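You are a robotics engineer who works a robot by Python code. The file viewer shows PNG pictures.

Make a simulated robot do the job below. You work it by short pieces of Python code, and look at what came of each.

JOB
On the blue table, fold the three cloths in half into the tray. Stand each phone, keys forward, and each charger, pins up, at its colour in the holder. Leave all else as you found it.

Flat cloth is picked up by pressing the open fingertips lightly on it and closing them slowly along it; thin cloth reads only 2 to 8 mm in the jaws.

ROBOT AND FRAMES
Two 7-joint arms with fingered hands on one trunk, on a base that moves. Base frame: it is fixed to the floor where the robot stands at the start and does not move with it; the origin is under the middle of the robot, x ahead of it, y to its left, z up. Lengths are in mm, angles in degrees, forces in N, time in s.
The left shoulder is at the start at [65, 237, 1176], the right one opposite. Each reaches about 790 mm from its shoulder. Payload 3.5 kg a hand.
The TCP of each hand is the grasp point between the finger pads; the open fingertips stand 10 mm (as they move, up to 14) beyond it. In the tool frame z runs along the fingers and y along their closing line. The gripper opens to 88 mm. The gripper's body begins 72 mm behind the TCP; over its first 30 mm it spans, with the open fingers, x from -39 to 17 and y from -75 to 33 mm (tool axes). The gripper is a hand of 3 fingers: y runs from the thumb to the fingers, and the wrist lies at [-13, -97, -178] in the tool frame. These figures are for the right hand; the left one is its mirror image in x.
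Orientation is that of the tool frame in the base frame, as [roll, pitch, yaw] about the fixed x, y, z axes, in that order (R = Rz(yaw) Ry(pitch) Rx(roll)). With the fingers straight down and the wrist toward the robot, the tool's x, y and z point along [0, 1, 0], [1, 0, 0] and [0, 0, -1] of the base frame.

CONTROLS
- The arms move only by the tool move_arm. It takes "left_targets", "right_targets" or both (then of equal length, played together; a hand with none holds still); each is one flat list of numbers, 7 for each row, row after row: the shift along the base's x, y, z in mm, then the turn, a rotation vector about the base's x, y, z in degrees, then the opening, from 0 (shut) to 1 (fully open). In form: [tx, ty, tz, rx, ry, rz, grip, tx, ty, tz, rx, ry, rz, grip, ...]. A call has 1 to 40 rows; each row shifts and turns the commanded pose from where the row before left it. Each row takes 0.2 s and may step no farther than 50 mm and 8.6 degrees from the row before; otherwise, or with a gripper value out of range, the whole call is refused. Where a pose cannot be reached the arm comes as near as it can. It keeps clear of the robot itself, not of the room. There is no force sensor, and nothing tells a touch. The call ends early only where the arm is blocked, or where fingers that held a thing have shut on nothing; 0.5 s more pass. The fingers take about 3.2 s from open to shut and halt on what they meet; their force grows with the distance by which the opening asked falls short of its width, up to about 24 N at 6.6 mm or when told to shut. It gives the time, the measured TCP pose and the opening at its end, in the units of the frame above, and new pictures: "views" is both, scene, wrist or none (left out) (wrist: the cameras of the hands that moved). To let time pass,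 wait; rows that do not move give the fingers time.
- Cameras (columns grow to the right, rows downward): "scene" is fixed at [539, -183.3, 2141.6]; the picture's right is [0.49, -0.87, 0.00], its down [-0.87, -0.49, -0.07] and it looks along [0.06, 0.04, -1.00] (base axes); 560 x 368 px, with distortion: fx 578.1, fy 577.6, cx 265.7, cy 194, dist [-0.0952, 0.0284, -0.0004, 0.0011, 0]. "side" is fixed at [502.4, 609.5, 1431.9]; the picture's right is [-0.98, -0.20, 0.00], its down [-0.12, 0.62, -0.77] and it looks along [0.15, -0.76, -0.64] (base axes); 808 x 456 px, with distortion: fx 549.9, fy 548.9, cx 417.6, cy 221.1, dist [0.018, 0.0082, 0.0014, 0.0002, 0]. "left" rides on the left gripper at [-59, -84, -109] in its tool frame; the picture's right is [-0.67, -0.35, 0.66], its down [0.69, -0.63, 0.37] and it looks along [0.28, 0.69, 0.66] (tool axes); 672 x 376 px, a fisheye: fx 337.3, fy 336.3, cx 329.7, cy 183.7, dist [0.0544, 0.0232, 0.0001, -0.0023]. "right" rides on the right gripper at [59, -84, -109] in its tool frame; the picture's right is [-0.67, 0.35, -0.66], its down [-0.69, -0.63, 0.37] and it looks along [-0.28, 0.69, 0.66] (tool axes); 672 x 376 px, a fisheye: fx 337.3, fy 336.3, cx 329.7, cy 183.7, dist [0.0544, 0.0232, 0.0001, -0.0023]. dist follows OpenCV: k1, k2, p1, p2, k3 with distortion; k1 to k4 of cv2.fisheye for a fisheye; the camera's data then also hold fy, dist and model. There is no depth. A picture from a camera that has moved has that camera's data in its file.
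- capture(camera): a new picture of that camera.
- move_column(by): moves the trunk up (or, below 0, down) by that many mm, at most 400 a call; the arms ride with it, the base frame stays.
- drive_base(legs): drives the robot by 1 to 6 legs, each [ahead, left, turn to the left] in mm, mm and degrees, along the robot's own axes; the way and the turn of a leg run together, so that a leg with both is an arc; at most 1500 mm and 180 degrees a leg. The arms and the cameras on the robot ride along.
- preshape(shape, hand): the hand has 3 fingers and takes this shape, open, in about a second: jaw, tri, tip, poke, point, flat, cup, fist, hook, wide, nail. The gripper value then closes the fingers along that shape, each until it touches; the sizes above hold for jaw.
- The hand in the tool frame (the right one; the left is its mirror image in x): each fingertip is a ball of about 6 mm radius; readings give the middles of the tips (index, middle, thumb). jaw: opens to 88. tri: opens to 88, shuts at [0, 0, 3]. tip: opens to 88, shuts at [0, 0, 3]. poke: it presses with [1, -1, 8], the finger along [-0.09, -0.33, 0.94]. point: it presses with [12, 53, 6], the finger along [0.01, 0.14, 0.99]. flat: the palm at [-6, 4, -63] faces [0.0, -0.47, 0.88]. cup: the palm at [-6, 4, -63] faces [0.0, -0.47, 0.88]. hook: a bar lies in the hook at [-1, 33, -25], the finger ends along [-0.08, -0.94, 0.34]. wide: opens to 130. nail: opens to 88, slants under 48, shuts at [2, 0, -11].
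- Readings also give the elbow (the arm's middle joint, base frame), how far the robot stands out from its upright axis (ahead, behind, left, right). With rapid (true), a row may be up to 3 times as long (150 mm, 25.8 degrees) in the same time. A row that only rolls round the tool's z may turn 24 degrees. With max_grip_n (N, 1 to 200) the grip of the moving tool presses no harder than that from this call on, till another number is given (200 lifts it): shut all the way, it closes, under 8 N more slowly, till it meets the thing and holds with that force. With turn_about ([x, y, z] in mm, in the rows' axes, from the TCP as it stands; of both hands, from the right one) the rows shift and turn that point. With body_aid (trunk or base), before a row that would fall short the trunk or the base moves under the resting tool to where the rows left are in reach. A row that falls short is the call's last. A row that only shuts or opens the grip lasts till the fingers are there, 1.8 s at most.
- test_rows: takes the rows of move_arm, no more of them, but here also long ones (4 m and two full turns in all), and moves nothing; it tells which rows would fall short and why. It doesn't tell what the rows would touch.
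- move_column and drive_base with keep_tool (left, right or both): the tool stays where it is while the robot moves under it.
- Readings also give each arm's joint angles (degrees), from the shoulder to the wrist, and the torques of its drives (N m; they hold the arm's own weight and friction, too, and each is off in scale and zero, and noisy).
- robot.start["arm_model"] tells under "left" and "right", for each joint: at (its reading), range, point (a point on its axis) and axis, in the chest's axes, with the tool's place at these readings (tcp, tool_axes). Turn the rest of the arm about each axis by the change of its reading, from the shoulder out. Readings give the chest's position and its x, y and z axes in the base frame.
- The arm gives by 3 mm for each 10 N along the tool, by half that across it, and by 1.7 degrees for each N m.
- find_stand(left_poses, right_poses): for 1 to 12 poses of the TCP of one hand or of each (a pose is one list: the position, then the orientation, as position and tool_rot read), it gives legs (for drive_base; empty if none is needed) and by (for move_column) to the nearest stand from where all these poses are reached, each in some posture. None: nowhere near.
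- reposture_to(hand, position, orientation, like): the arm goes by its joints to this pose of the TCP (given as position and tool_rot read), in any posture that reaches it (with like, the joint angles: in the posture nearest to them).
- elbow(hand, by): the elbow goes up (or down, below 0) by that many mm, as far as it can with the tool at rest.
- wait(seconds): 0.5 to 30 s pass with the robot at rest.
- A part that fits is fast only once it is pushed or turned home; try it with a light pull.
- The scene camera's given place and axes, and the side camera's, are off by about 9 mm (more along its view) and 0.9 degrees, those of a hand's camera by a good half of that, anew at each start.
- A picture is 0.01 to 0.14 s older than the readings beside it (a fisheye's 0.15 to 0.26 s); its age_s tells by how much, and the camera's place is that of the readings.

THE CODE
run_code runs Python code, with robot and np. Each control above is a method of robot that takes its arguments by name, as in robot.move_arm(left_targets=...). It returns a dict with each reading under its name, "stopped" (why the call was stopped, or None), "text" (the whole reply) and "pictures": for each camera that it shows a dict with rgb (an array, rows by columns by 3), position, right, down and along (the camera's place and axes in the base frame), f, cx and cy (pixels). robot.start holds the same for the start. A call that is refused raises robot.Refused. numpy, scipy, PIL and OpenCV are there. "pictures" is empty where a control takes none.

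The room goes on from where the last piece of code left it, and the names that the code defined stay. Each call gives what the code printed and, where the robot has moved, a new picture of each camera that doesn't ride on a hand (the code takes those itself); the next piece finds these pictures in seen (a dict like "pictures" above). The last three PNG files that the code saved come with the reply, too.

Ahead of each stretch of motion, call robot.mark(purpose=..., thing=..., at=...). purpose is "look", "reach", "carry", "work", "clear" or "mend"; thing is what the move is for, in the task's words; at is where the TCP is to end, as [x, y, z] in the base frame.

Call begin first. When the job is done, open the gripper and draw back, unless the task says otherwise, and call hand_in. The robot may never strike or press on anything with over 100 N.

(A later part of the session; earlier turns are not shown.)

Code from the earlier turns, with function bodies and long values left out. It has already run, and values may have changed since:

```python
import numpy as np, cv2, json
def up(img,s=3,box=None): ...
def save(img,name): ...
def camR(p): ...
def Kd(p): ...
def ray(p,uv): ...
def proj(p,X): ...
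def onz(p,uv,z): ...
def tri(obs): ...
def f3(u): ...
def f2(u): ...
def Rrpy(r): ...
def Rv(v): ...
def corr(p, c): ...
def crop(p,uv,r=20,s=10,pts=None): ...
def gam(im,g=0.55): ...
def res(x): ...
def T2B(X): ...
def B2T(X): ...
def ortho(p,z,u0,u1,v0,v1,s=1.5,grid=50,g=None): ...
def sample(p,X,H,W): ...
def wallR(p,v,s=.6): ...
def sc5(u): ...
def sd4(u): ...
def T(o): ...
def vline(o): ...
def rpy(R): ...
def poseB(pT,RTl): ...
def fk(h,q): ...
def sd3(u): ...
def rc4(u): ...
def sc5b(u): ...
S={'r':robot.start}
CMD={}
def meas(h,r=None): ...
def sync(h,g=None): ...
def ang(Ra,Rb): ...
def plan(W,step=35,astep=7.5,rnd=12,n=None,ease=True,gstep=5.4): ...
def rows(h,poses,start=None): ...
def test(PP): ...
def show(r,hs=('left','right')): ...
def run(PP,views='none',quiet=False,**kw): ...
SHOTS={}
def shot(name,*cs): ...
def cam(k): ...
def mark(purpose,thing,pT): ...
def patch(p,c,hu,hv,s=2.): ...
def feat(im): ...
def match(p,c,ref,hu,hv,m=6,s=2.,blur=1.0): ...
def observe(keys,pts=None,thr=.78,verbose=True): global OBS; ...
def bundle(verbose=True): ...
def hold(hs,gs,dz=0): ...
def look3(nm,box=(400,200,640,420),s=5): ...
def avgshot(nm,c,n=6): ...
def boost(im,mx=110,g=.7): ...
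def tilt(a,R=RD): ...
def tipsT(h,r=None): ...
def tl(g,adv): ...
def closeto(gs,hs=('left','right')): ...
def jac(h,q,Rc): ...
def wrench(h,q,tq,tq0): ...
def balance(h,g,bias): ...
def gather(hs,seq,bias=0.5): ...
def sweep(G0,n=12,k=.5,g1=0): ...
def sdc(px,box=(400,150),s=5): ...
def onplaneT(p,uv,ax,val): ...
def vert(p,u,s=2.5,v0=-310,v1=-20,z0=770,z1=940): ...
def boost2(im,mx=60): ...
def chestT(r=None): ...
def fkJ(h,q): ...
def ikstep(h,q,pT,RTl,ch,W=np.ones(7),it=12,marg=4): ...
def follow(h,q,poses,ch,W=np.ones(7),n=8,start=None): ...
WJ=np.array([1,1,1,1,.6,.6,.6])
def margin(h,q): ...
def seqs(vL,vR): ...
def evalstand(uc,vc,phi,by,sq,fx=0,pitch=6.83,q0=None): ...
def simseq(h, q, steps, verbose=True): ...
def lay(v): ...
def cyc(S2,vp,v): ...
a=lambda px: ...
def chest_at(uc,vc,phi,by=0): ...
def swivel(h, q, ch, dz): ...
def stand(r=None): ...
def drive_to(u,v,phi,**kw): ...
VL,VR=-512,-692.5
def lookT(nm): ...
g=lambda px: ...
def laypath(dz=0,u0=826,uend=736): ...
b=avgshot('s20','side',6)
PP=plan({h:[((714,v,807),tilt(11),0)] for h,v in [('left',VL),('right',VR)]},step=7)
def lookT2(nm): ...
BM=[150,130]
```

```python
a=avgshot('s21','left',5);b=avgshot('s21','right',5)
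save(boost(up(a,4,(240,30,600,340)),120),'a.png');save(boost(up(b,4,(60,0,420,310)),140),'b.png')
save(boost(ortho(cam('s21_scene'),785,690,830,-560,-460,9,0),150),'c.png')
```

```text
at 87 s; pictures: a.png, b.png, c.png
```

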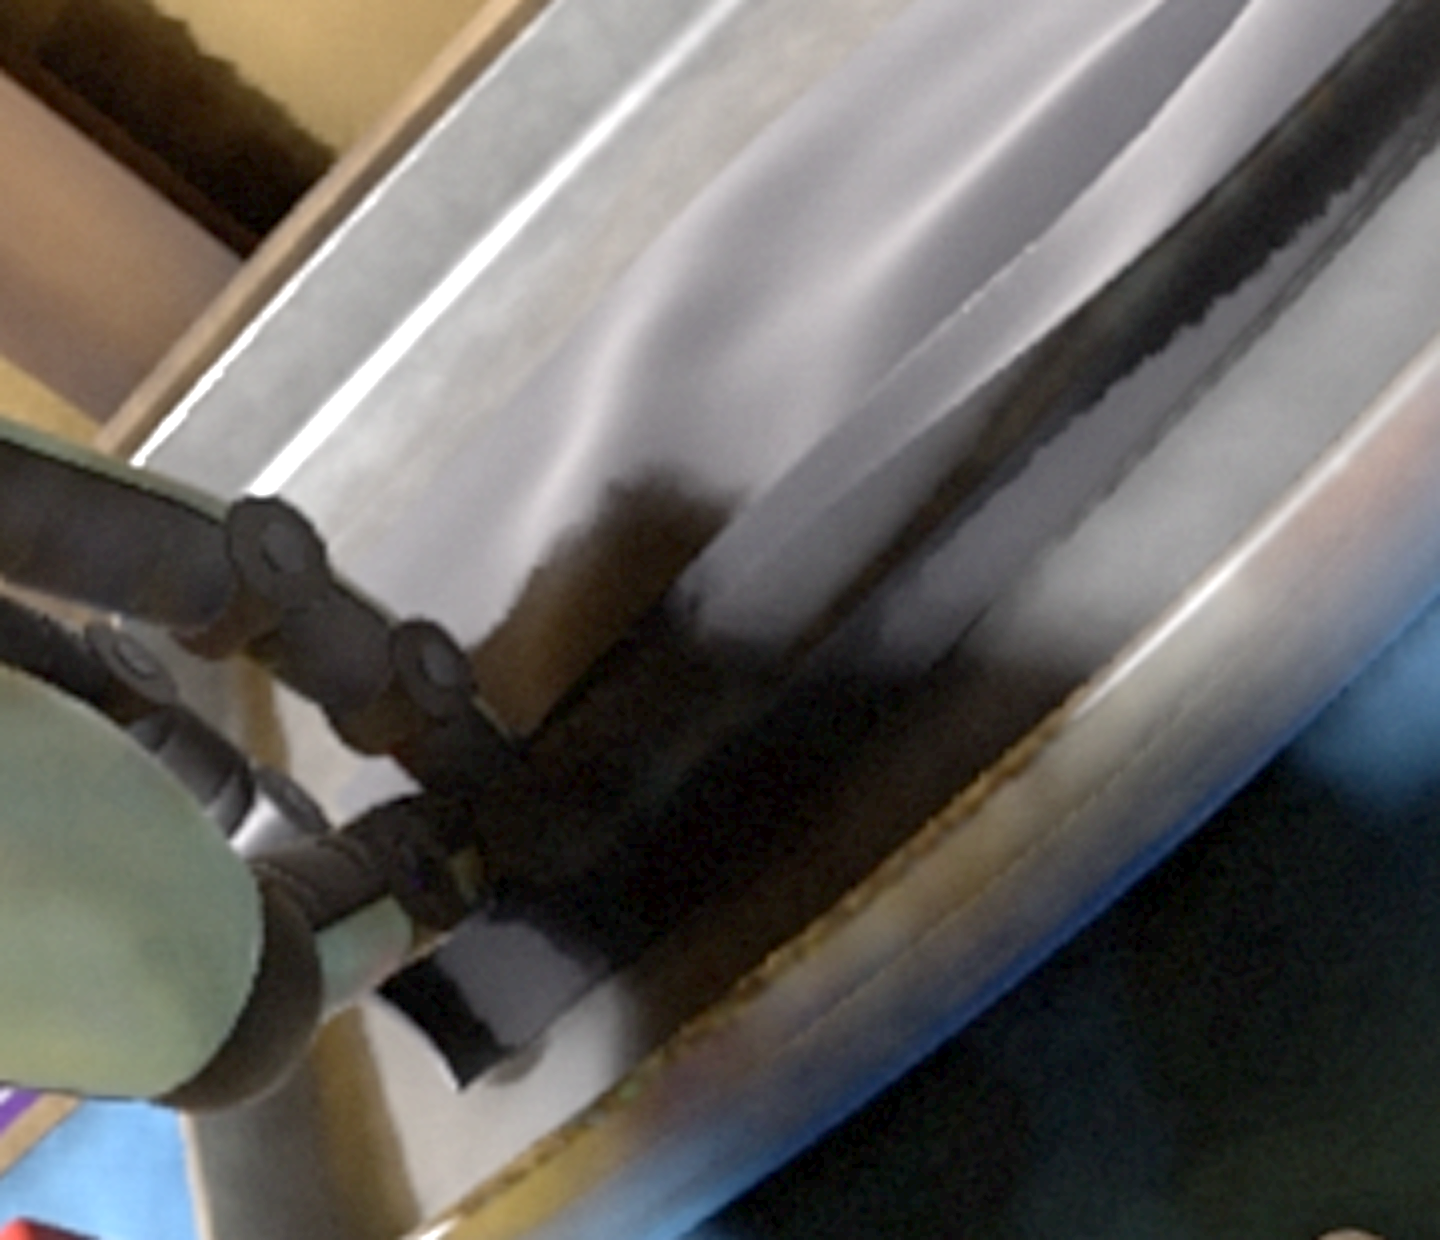

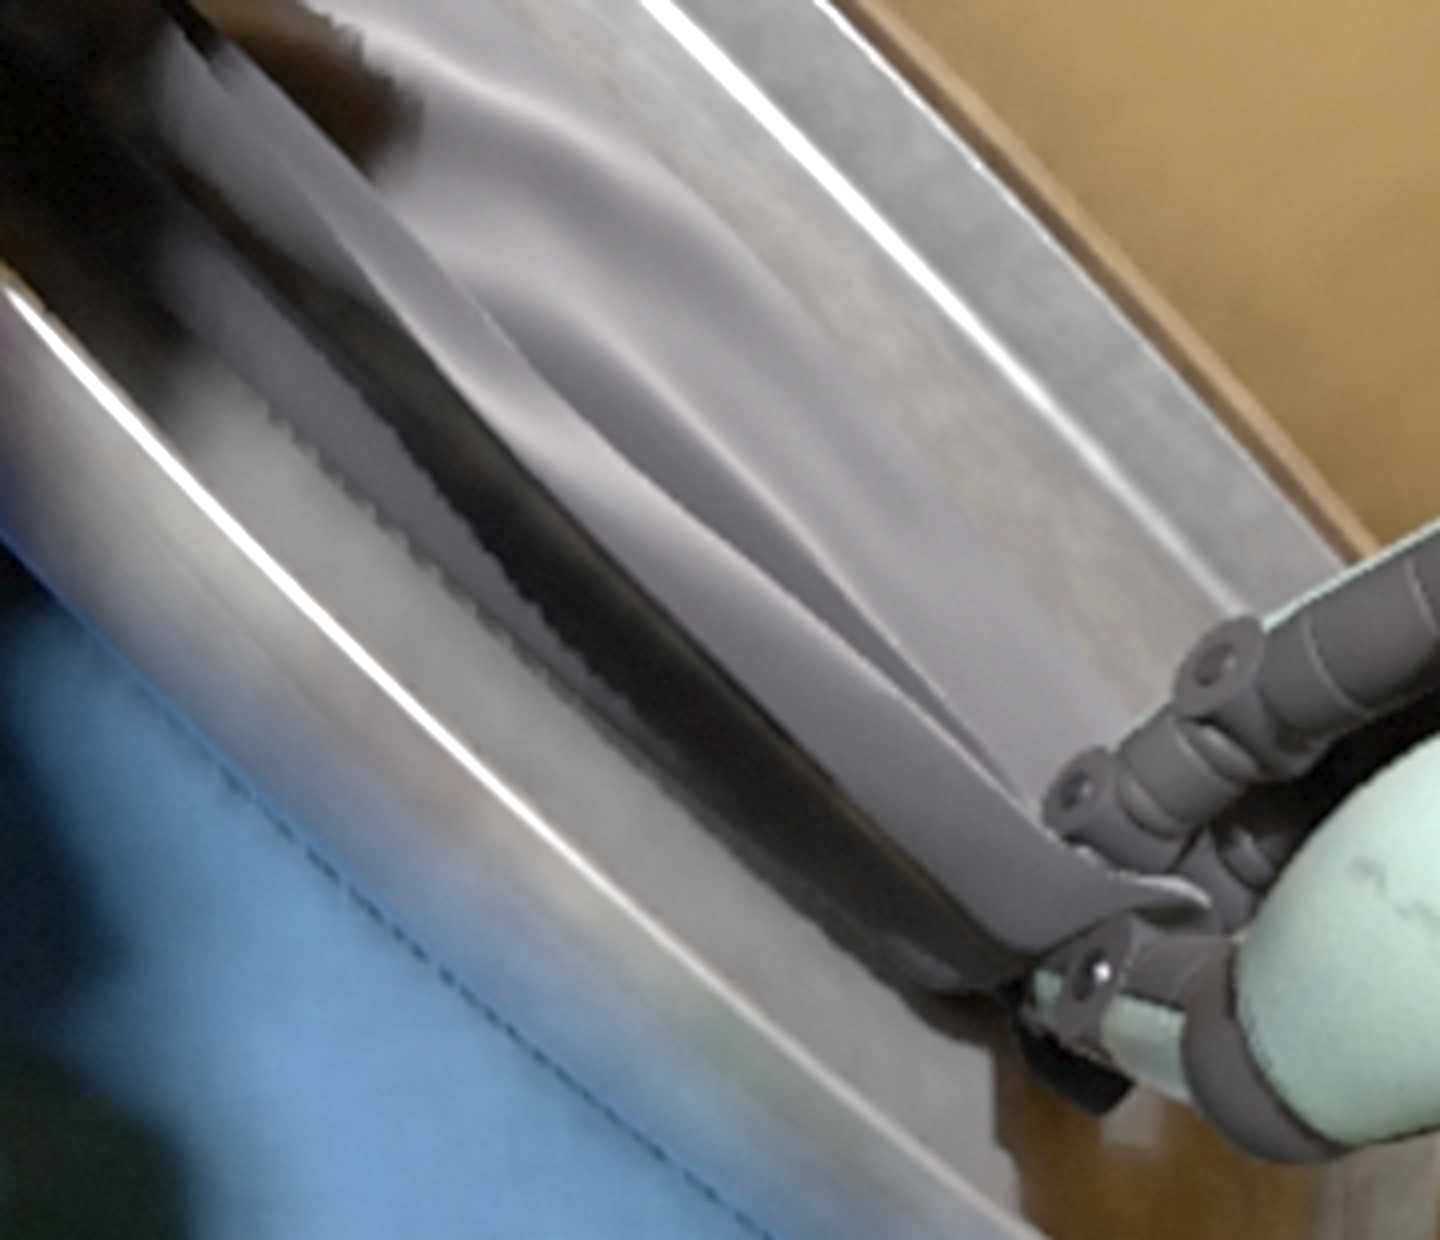

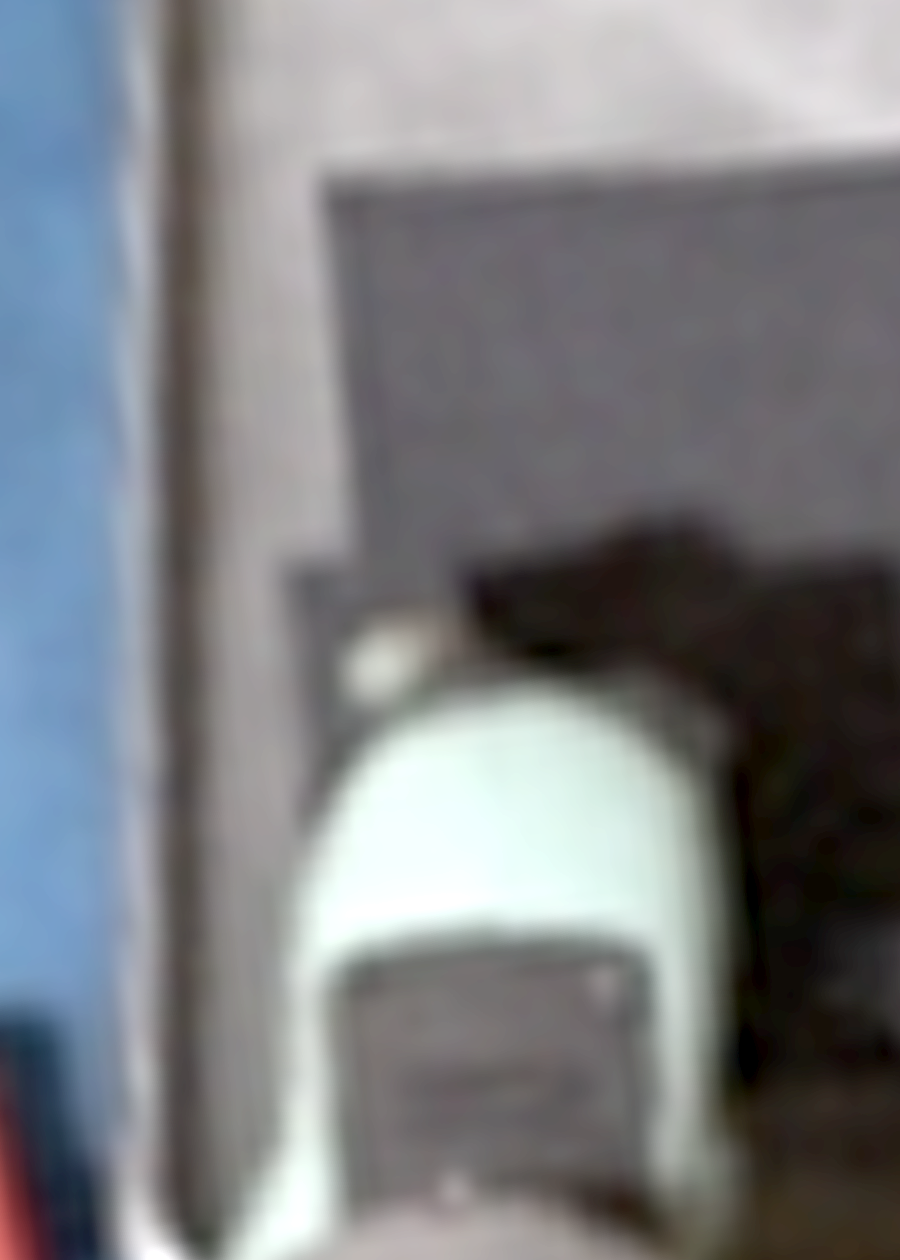

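```python
mark('mend','black cloth',(744,VR,834))
HV=lambda:[('left',VL),('right',VR)]
PP=plan({h:[((738,v,855),tilt(22),0),((790,v,897),tilt(33),0),((832,v,899),tilt(36),0),((833,v,888),tilt(36),0)] for h,v in HV()},step=[20,20,16,7])
def arc(dz=0,u0=833):
    return plan({h:[((u0-du,v,z+dz),tilt(36),0) for du,z in [(20,883),(40,875),(60,862),(77,847),(89,834)]] for h,v in HV()},step=12)
if test(PP):
    r=run(PP)
    PP=arc()
    if test(PP): r=run(PP)
lookT2('s22');shot('s22','left','right')
save(gam(np.vstack([up(SHOTS['s22_left']['rgb'],2),up(SHOTS['s22_right']['rgb'],2)]),.6),'c.png')
```

```text
TEST 12 rows: ['every row is in reach']
left at [ 832.6 -512.1  887.7] err [-0.4 -0.1 -0.3] rot [0.2 0.2 0.2] open 2.8 elbow [ 500.1 -250.4  997. ] q [100.9, 6.3, -65.5, 35.2, 26.7, -77.9, 106.7]
   tips [[-14.0, 9.8, 2.9], [9.3, 5.8, 1.6], [-6.3, 3.2, -0.9]] tq [19.16, 8.07, 2.96, 1.87, -0.65, -0.58, 0.12]
right at [ 833.2 -692.6  887.7] err [ 0.2 -0.1 -0.3] rot [0.2 0.4 0.1] open 3.0 elbow [ 374.3 -636.8  916. ] q [76.6, 21.7, 3.0, 48.4, 47.4, -43.6, -7.7]
   tips [[6.6, 5.0, 1.4], [-8.1, 10.4, 2.8], [-2.0, 0.4, 0.3]] tq [15.53, 5.75, 1.76, 5.59, -0.05, 0.6, 0.1]
t 89.9 chest [ 135.1 -280.9 1034.4] travel [-122.0, 333.0]
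TEST 11 rows: ['every row is in reach']
clock: 92.2
left_position: [899.8, -177.5, 853.2]
left_tool_rot: [144.2, 0.0, 112.9]
left_opening: 2.8
left_shape: jaw
left_fingertips: [[-14.0, 9.8, 2.9], [9.3, 5.8, 1.6], [-6.3, 3.2, -0.9]]
left_joint angles: [91.5, 10.2, -64.2, 59.8, 27.7, -99.8, 118.4]
left_joint torques: [18.78, 6.55, 4.51, 2.87, -0.66, -0.57, 0.06]
left_elbow: [555.0, -4.0, 953.0]
right_position: [970.7, -343.8, 856.5]
right_tool_rot: [144.1, -0.2, 112.7]
right_opening: 3.0
right_shape: jaw
right_fingertips: [[6.6, 5.0, 1.4], [-8.1, 10.4, 2.8], [-2.0, 0.4, 0.3]]
right_joint angles: [59.2, 21.7, 4.8, 75.0, 46.0, -53.0, 1.8]
right_joint torques: [10.99, 4.98, 1.99, 4.71, -0.05, 0.64, 0.04]
right_elbow: [541.0, -477.0, 840.0]
left joints allow a turn about the tool's z of: [80.0, -30.0]
right joints allow a turn about the tool's z of: [70.0, -70.0]
trunk travel left (down, up): [-122.0, 333.0]
robot x, y, heading: [170.3, -216.3, 5.8]
stands out: [810.0, 260.0, 310.0, 360.0]
chest position: [232.2, -206.5, 1034.3]
chest axes: [[0.9516, 0.0967, -0.2918], [-0.101, 0.9949, 0.0004], [0.2903, 0.0291, 0.9565]]
stopped in row 10 (right hand): the arm was blocked; the commanded pose is now the measured one
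STOPPED stopped in row 10 (right hand): the arm was blocked; the commanded pose is now the measured one
left at [ 761.6 -511.   853.2] err [17.6  1.  19.2] rot [-0.   0.2  0.2] open 2.8 elbow [ 510.5 -217.9  953. ] q [91.5, 10.2, -64.2, 59.8, 27.7, -99.8, 118.4]
   tips [[-14.0, 9.8, 2.9], [9.3, 5.8, 1.6], [-6.3, 3.2, -0.9]] tq [18.78, 6.55, 4.51, 2.87, -0.66, -0.57, 0.06]
right at [ 762.8 -691.8  856.5] err [18.8  0.7 22.5] rot [0.2 0.1 0. ] open 3.0 elbow [ 315.  -648.8  840. ] q [59.2, 21.7, 4.8, 75.0, 46.0, -53.0, 1.8]
   tips [[6.6, 5.0, 1.4], [-8.1, 10.4, 2.8], [-2.0, 0.4, 0.3]] tq [10.99, 4.98, 1.99, 4.71, -0.05, 0.64, 0.04]
t 92.2 chest [ 134.5 -280.1 1034.3] travel [-122.0, 333.0]
at 92 s; pictures: scene, side, a.png, b.png, c.png
```

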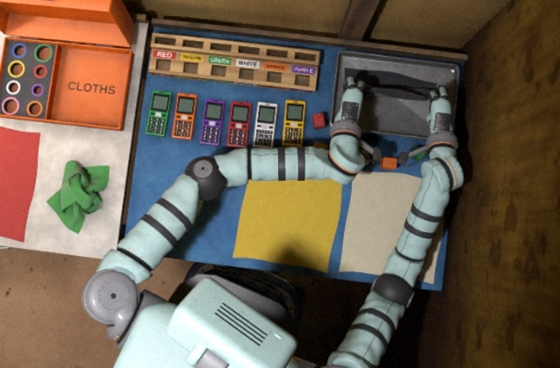

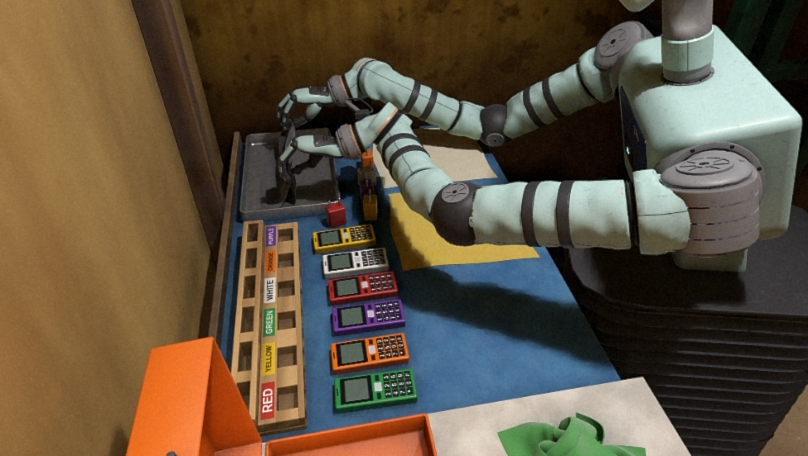

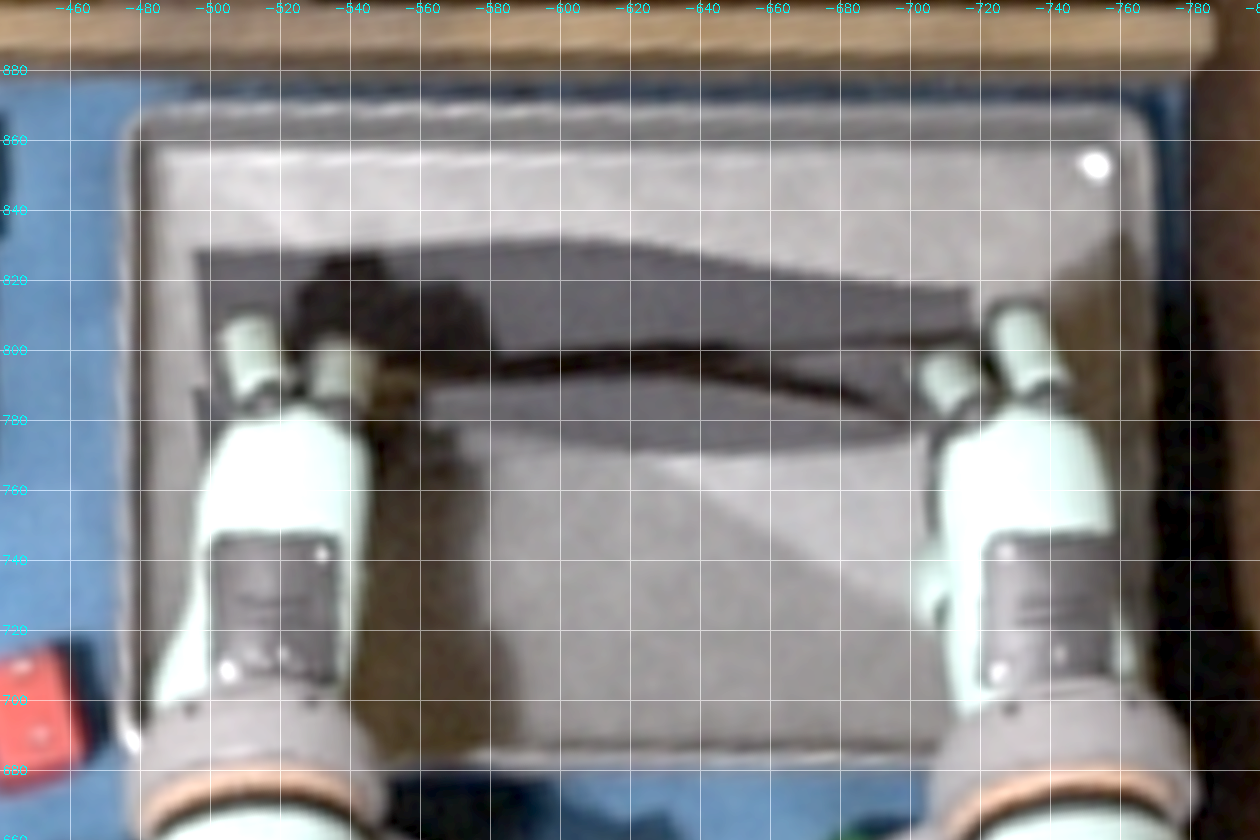

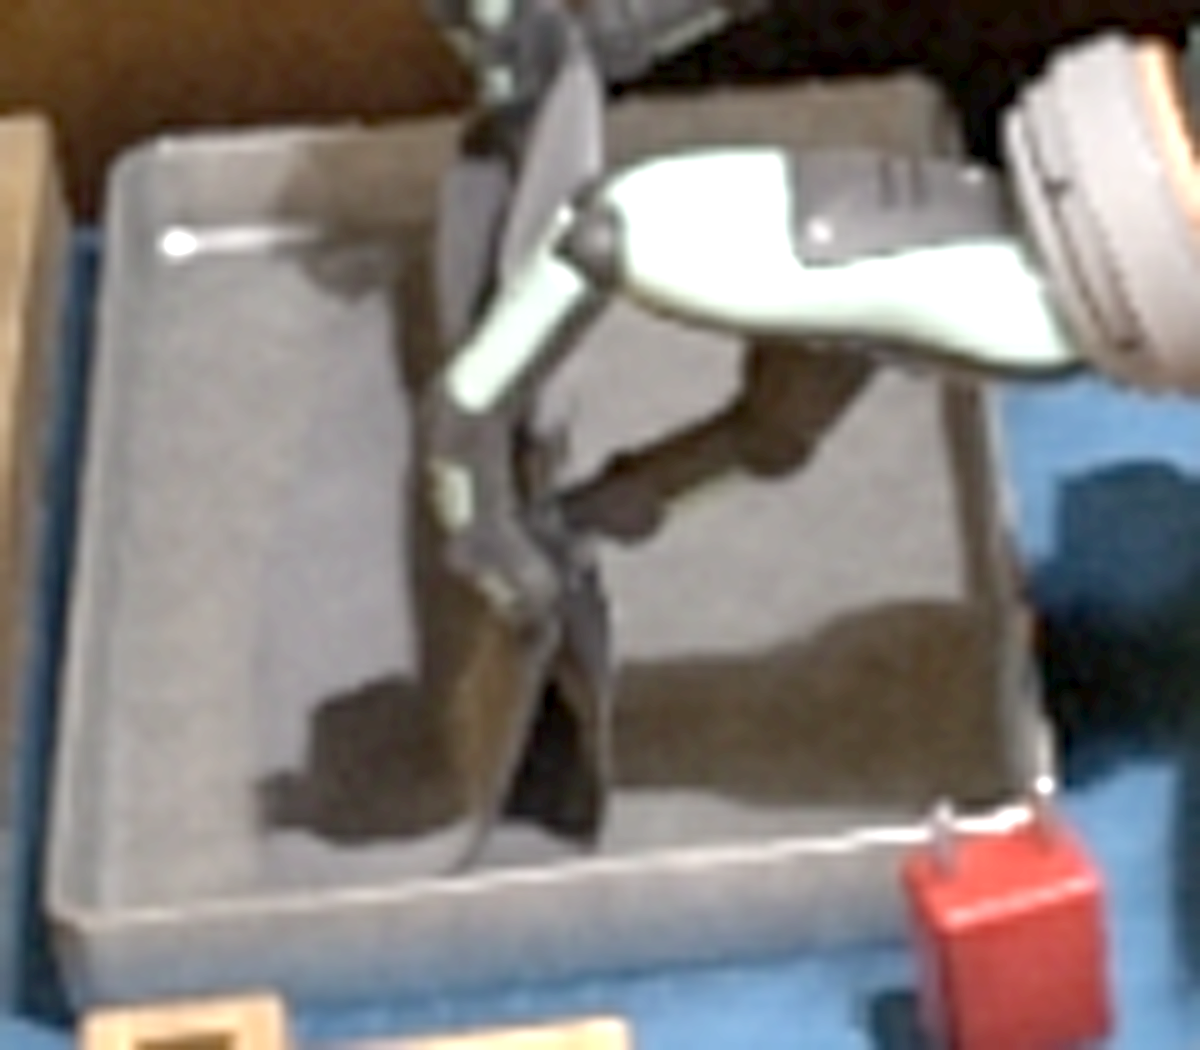

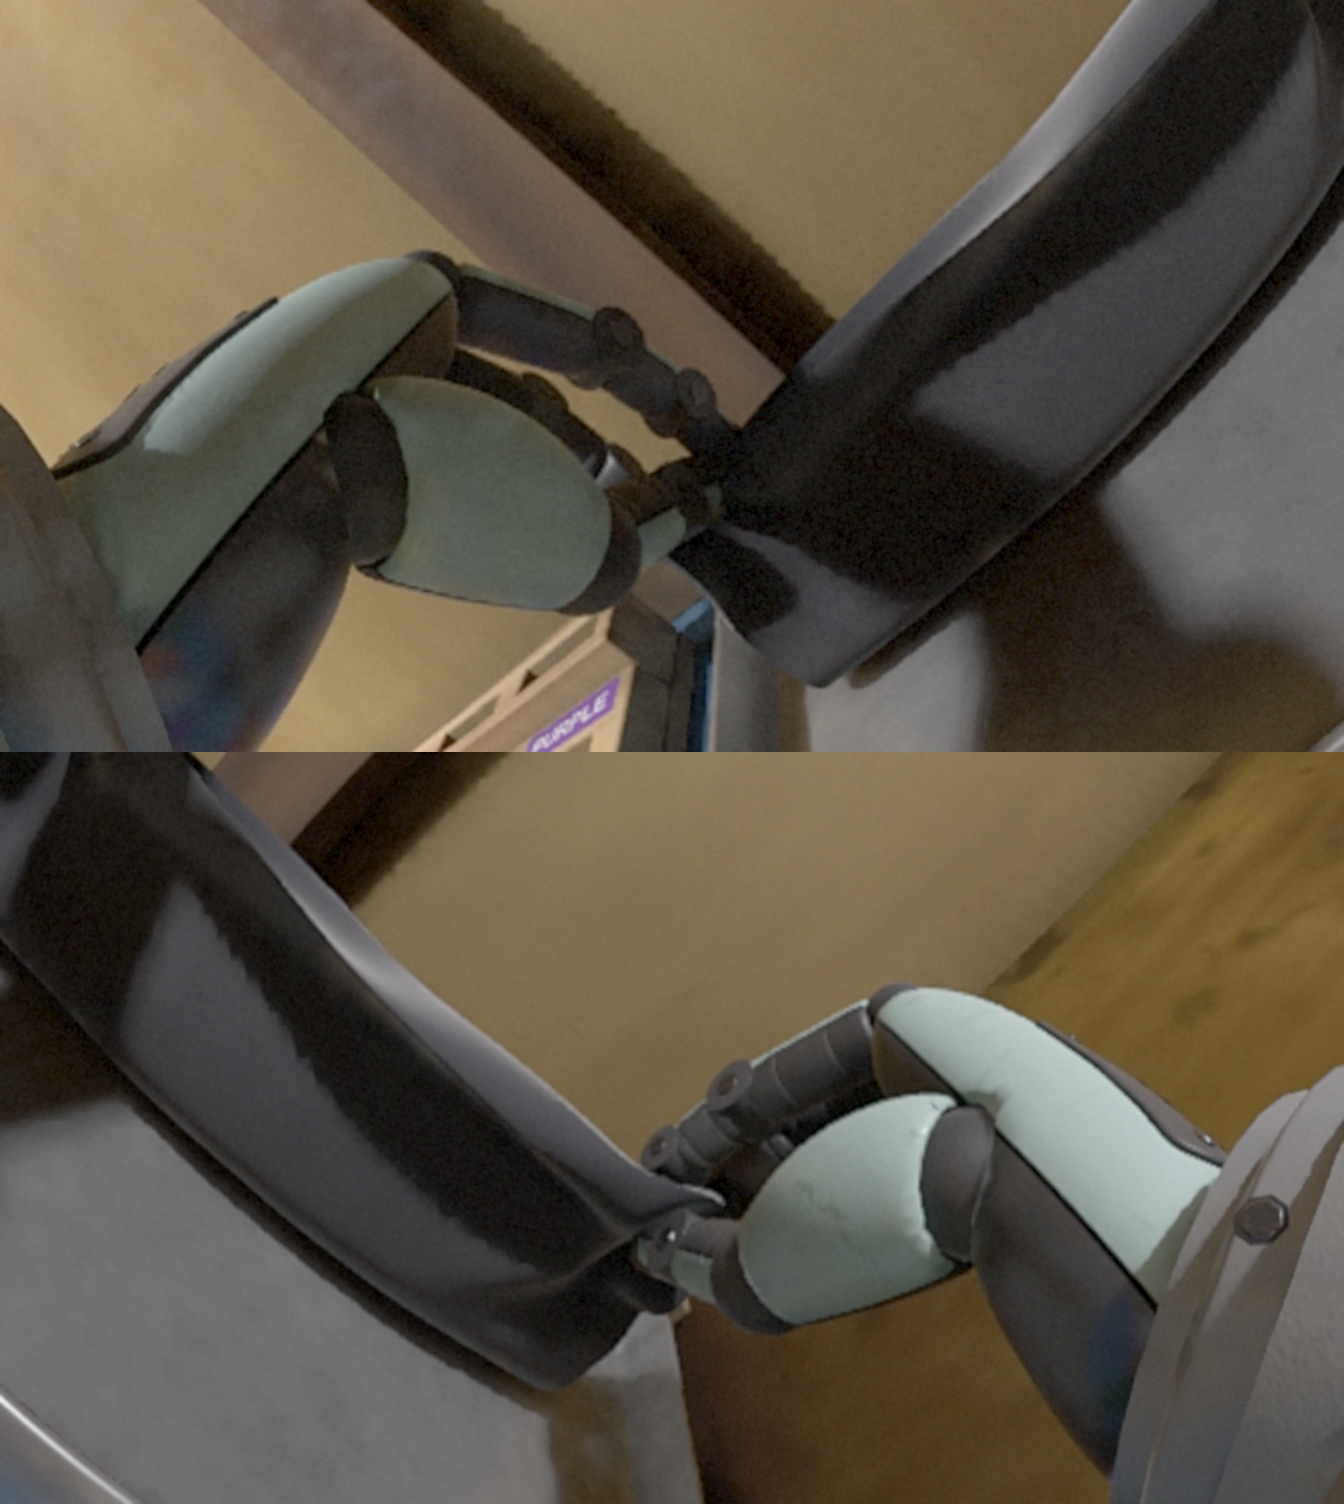

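```python
for h in CMD: sync(h,0)
def edgeclear(e): return np.hypot(max(0,330-e[0]),e[2]-781)
def simreal(h,poses,q=None,ch=None,verbose=True):
    o=follow(h,np.array(S['r'][h+'_joint angles']) if q is None else q,poses,ch or chestT(),WJ)
    if verbose:
        for P_,(q,e,Pp) in zip(poses,o): print('  ',h[0],np.round(P_[0]),'e',round(e),'d',round(np.linalg.norm(Pp[5]-Pp[1])),'m',round(margin(h,q)),'el',Pp[3].round(),'edge',round(edgeclear(Pp[3])),'q',q.round())
    return o
LAY=[(800,895,36),(840,897,36),(840,888,36),(822,882,35),(812,868,32),(796,849,28),(778,826,24)]
OUT=[(738,820,14),(715,850,12),(690,890,12)]
for dz in [0,18]:
    q=swivel('right',S['r']['right_joint angles'],chestT(),dz) if dz else None
    simreal('right',[((u,VR,z),tilt(a)) for u,z,a in LAY+OUT],q)
simreal('left',[((u,VL,z),tilt(a)) for u,z,a in LAY+OUT]);
```

```text
r [ 800. -692.  895.] e 0 d 532 m 46 el [ 353. -647.  884.] edge 103 q [ 69.  23.   4.  63.  46. -51.  -0.]
   r [ 840. -692.  897.] e 0 d 567 m 41 el [ 383. -637.  932.] edge 151 q [ 80.  22.   1.  43.  49. -41. -10.]
   r [ 840. -692.  888.] e 0 d 568 m 40 el [ 382. -637.  928.] edge 147 q [ 79.  22.   1.  42.  50. -39. -11.]
   r [ 822. -692.  882.] e 0 d 554 m 45 el [ 368. -643.  905.] edge 124 q [ 74.  22.   2.  52.  48. -45.  -5.]
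   r [ 812. -692.  868.] e 0 d 550 m 46 el [ 363. -644.  898.] edge 117 q [ 73.  23.   2.  54.  47. -49.  -3.]
   r [ 796. -692.  849.] e 0 d 543 m 46 el [ 356. -646.  886.] edge 105 q [ 70.  23.   2.  57.  47. -54.   1.]
   r [ 778. -692.  826.] e 0 d 536 m 46 el [ 346. -648.  873.] edge 92 q [ 67.  23.   1.  61.  47. -59.   4.]
   r [ 738. -692.  820.] e 0 d 519 m 47 el [ 337. -655.  867.] edge 86 q [ 65.  24.   2.  68.  51. -78.  14.]
   r [ 715. -692.  850.] e 0 d 499 m 48 el [ 334. -660.  867.] edge 86 q [ 65.  25.   4.  76.  55. -89.  20.]
   r [ 690. -692.  890.] e 0 d 476 m 49 el [ 333. -666.  870.] edge 89 q [  65.   26.    7.   84.   60. -101.   26.]
   r [ 800. -692.  895.] e 0 d 531 m 54 el [ 343. -681.  900.] edge 119 q [ 70.  31. -11.  63.  51. -44.   9.]
   r [ 840. -692.  897.] e 0 d 567 m 41 el [ 377. -658.  942.] edge 161 q [ 80.  29. -15.  43.  56. -36.  -3.]
   r [ 840. -692.  888.] e 0 d 568 m 40 el [ 376. -657.  939.] edge 158 q [ 80.  28. -15.  42.  57. -34.  -4.]
   r [ 822. -692.  882.] e 0 d 554 m 50 el [ 360. -670.  919.] edge 138 q [ 75.  30. -15.  52.  53. -39.   4.]
   r [ 812. -692.  868.] e 0 d 550 m 52 el [ 355. -673.  913.] edge 132 q [ 74.  30. -15.  54.  53. -43.   6.]
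   r [ 796. -692.  849.] e 0 d 543 m 54 el [ 347. -678.  904.] edge 123 q [ 71.  31. -15.  57.  54. -48.  10.]
   r [ 778. -692.  826.] e 0 d 536 m 55 el [ 336. -683.  893.] edge 112 q [ 68.  32. -15.  61.  54. -52.  13.]
   r [ 738. -692.  820.] e 0 d 518 m 58 el [ 324. -698.  893.] edge 112 q [ 67.  35. -16.  68.  60. -69.  22.]
   r [ 715. -692.  850.] e 0 d 499 m 62 el [ 316. -712.  899.] edge 119 q [ 66.  39. -15.  76.  65. -79.  28.]
   r [ 690. -692.  890.] e 0 d 475 m 60 el [ 305. -729.  909.] edge 130 q [ 66.  42. -13.  84.  70. -87.  35.]
   l [ 800 -512  895] e 0 d 558 m 33 el [ 514. -231.  990.] edge 209 q [ 99.  10. -66.  49.  30. -90. 112.]
   l [ 840 -512  897] e 0 d 584 m 25 el [ 494. -264. 1008.] edge 227 q [104.   4. -71.  27.  30. -72. 105.]
   l [ 840 -512  888] e 0 d 585 m 24 el [ 491. -267. 1004.] edge 223 q [104.   3. -71.  26.  30. -71. 106.]
   l [ 822 -512  882] e 0 d 574 m 30 el [ 504. -248.  996.] edge 215 q [101.   7. -69.  37.  30. -79. 109.]
   l [ 812 -512  868] e 0 d 572 m 30 el [ 505. -244.  989.] edge 208 q [ 99.   7. -67.  40.  32. -82. 108.]
   l [ 796 -512  849] e 0 d 567 m 31 el [ 506. -239.  978.] edge 197 q [ 97.   8. -64.  43.  34. -85. 108.]
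   l [ 778 -512  826] e 0 d 563 m 30 el [ 505. -235.  965.] edge 184 q [ 94.   7. -62.  46.  35. -88. 108.]
   l [ 738 -512  820] e 0 d 550 m 30 el [ 504. -229.  950.] edge 169 q [  91.    7.  -52.   54.   42. -100.  106.]
   l [ 715 -512  850] e 0 d 536 m 30 el [ 504. -229.  949.] edge 168 q [  90.    7.  -46.   61.   45. -111.  108.]
   l [ 690 -512  890] e 0 d 520 m 28 el [ 500. -234.  949.] edge 168 q [  90.    5.  -40.   67.   48. -124.  111.]
at 92 s; pictures: none, as the robot has not moved
```

```python
def hp(L,g=0,dz=0): return {h:[((u,v,z+dz),tilt(a),g) for u,z,a in L] for h,v in HV()}
mark('mend','black cloth',(778,VR,826))
P1=plan(hp(LAY[:3]),step=[20,16,7])
if test(P1):
    r=run(P1,quiet=True)
    P2=plan(hp(LAY[3:]),step=11)
    if not r['stopped'] and test(P2): r=run(P2)
lookT2('s23');shot('s23','left','right')
save(gam(np.vstack([up(SHOTS['s23_left']['rgb'],2),up(SHOTS['s23_right']['rgb'],2)]),.6),'c.png')
```

```text
TEST 9 rows: ['every row is in reach']
TEST 10 rows: ['every row is in reach']
left at [ 779.4 -512.4  826.9] err [ 1.4 -0.4  0.9] rot [-0.1 -0.1  0. ] open 2.8 elbow [ 505.1 -230.8  965. ] q [94.0, 8.0, -61.3, 47.9, 35.2, -89.5, 108.6]
   tips [[-14.0, 9.8, 2.9], [9.3, 5.8, 1.6], [-6.3, 3.2, -0.9]] tq [19.43, 6.09, 3.2, 2.34, -0.63, -0.35, 0.1]
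right at [ 778.7 -692.9  825.3] err [ 0.7 -0.4 -0.7] rot [-0.3 -0.1 -0.1] open 3.0 elbow [ 343.1 -646.5  872. ] q [66.8, 22.1, 2.2, 62.0, 46.2, -60.1, 4.4]
   tips [[6.6, 5.0, 1.4], [-8.1, 10.4, 2.8], [-2.0, 0.4, 0.3]] tq [14.0, 5.85, 2.17, 5.54, -0.1, 0.51, 0.04]
t 98.1 chest [ 134.8 -280.9 1034.4] travel [-122.0, 333.0]
at 98 s; pictures: scene, side, a.png, b.png, c.png
```

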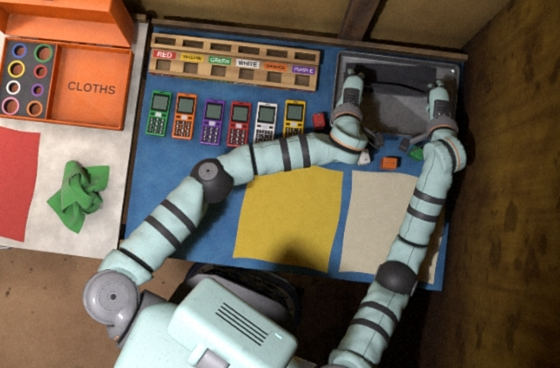

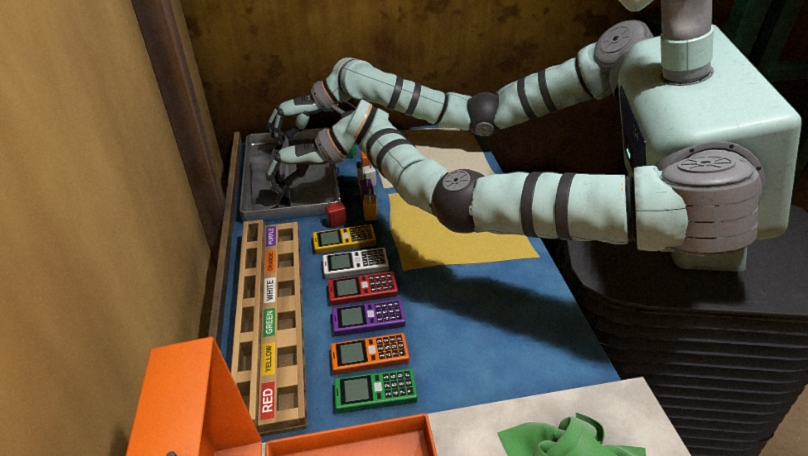

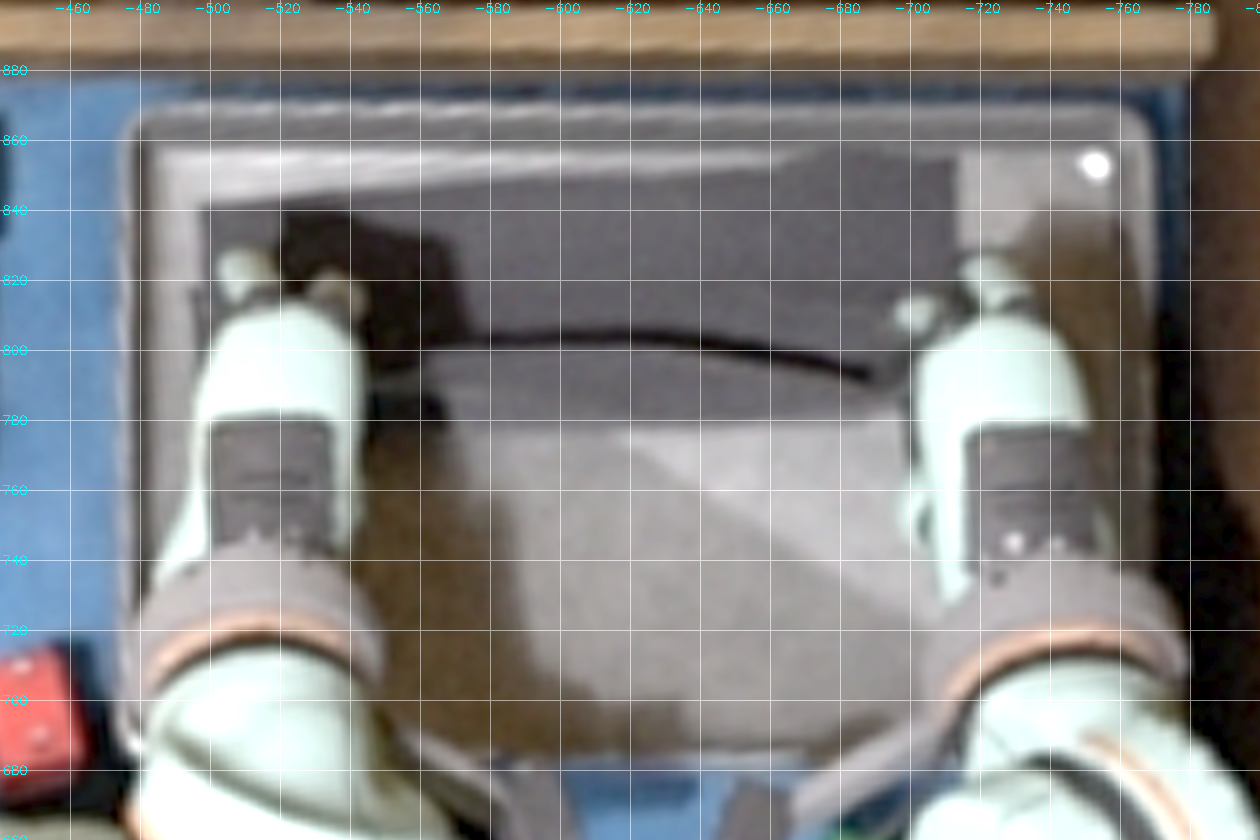

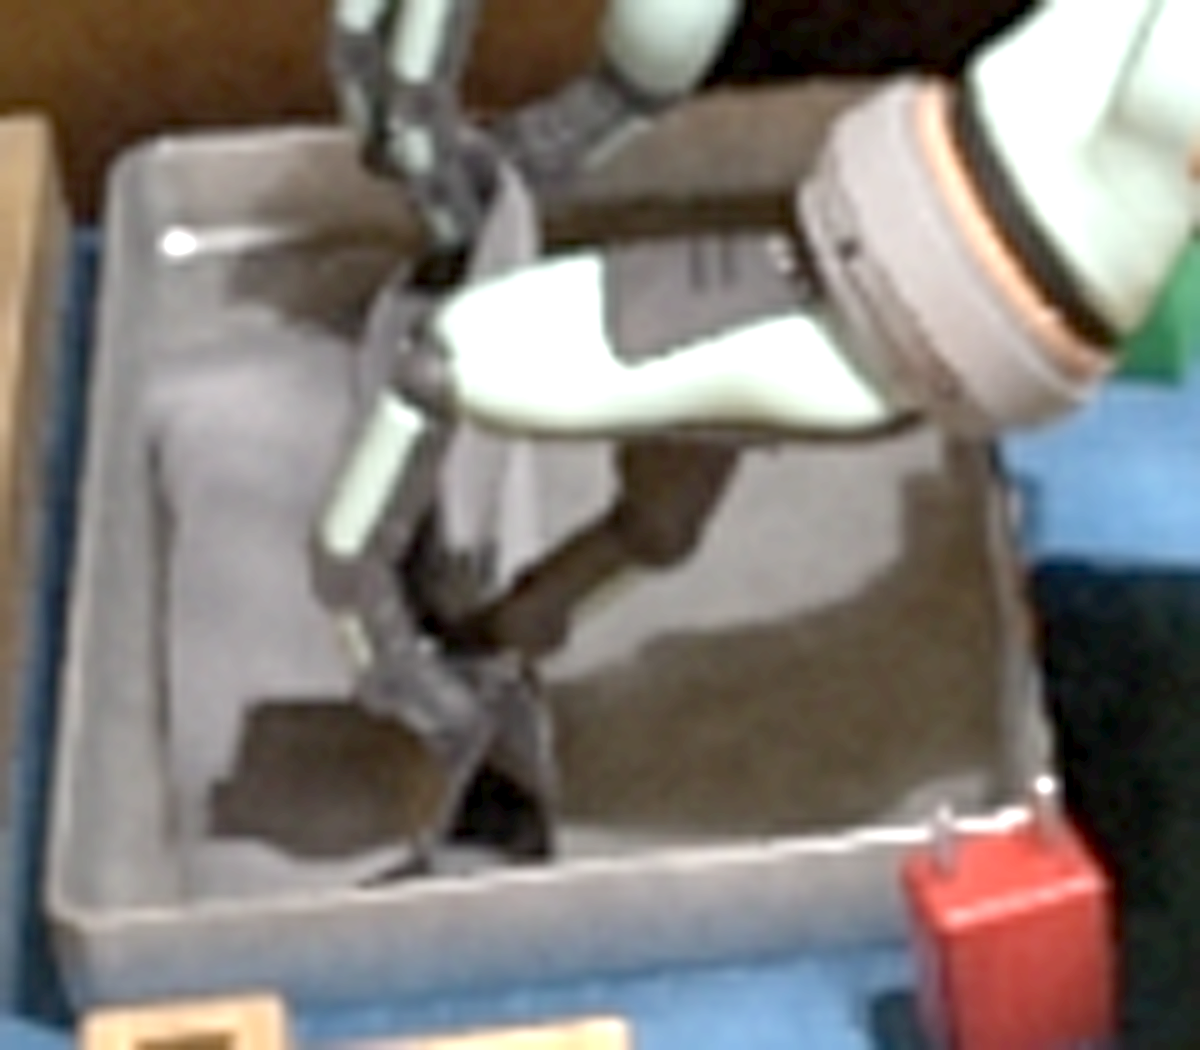

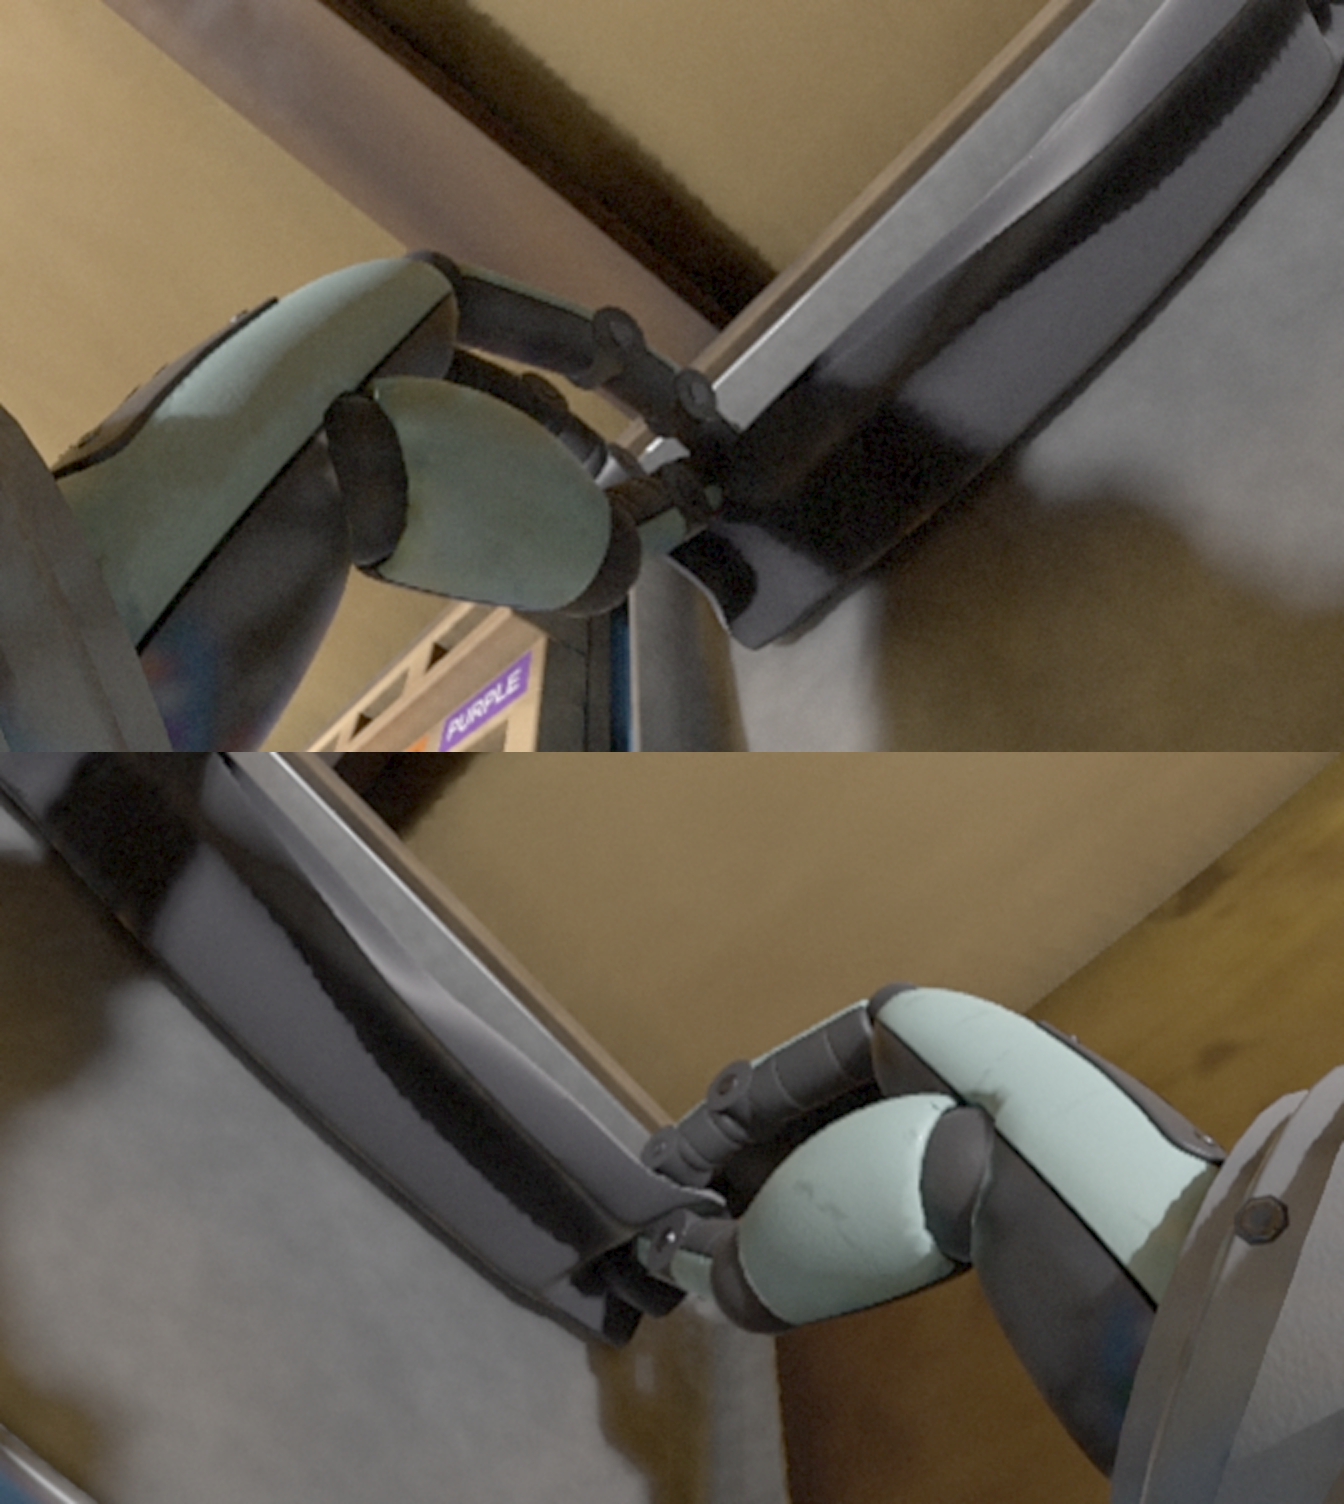

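```python
mark('clear','black cloth',(715,VR,850))
def release(u=778,z=826,dz=0):
    L=[(u-1,z,24,8),(u-2,z,24,14),(u-4,z,23,20),(u-8,z,22,25),(u-16,z-2,20,28),(u-26,z-5,18,28),(u-36,z-7,16,28),(u-46,z-7,14,28),(u-54,z-2,13,28),(u-60,z+10,12,28),(u-65,z+26,12,28),(u-68,z+40,12,28)]
    return {h:[((a,v,b+dz),tilt(t),g) for a,b,t,g in L] for h,v in HV()}
PP=release()
if test(PP): r=run(PP)
lookT2('s24');shot('s24','left','right')
save(gam(np.vstack([up(SHOTS['s24_left']['rgb'],2),up(SHOTS['s24_right']['rgb'],2)]),.6),'c.png')
```

```text
TEST 12 rows: ['every row is in reach']
left at [ 711.6 -512.1  866.5] err [ 1.6 -0.1  0.5] rot [-0.1  0.1  0.1] open 25.6 elbow [ 510.4 -223.3  966. ] q [92.7, 9.2, -49.3, 63.4, 52.3, -114.3, 111.9]
   tips [[-5.3, 19.6, 3.2], [8.3, 20.6, 3.7], [0.5, -21.8, 3.3]] tq [19.14, 5.12, 4.62, 3.64, -0.43, -0.14, 0.12]
right at [ 711.  -692.8  865.2] err [ 1.  -0.3 -0.8] rot [-0.   0.   0.1] open 25.0 elbow [ 333.4 -661.9  872. ] q [65.4, 25.1, 4.7, 78.3, 56.2, -93.4, 22.1]
   tips [[4.7, 20.1, 2.8], [-8.5, 20.4, 3.7], [0.0, -20.3, 3.3]] tq [13.65, 4.61, 2.02, 4.91, 0.09, 0.48, 0.09]
t 101.8 chest [ 134.6 -280.9 1034.8] travel [-122.0, 333.0]
at 102 s; pictures: scene, side, a.png, b.png, c.png
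```

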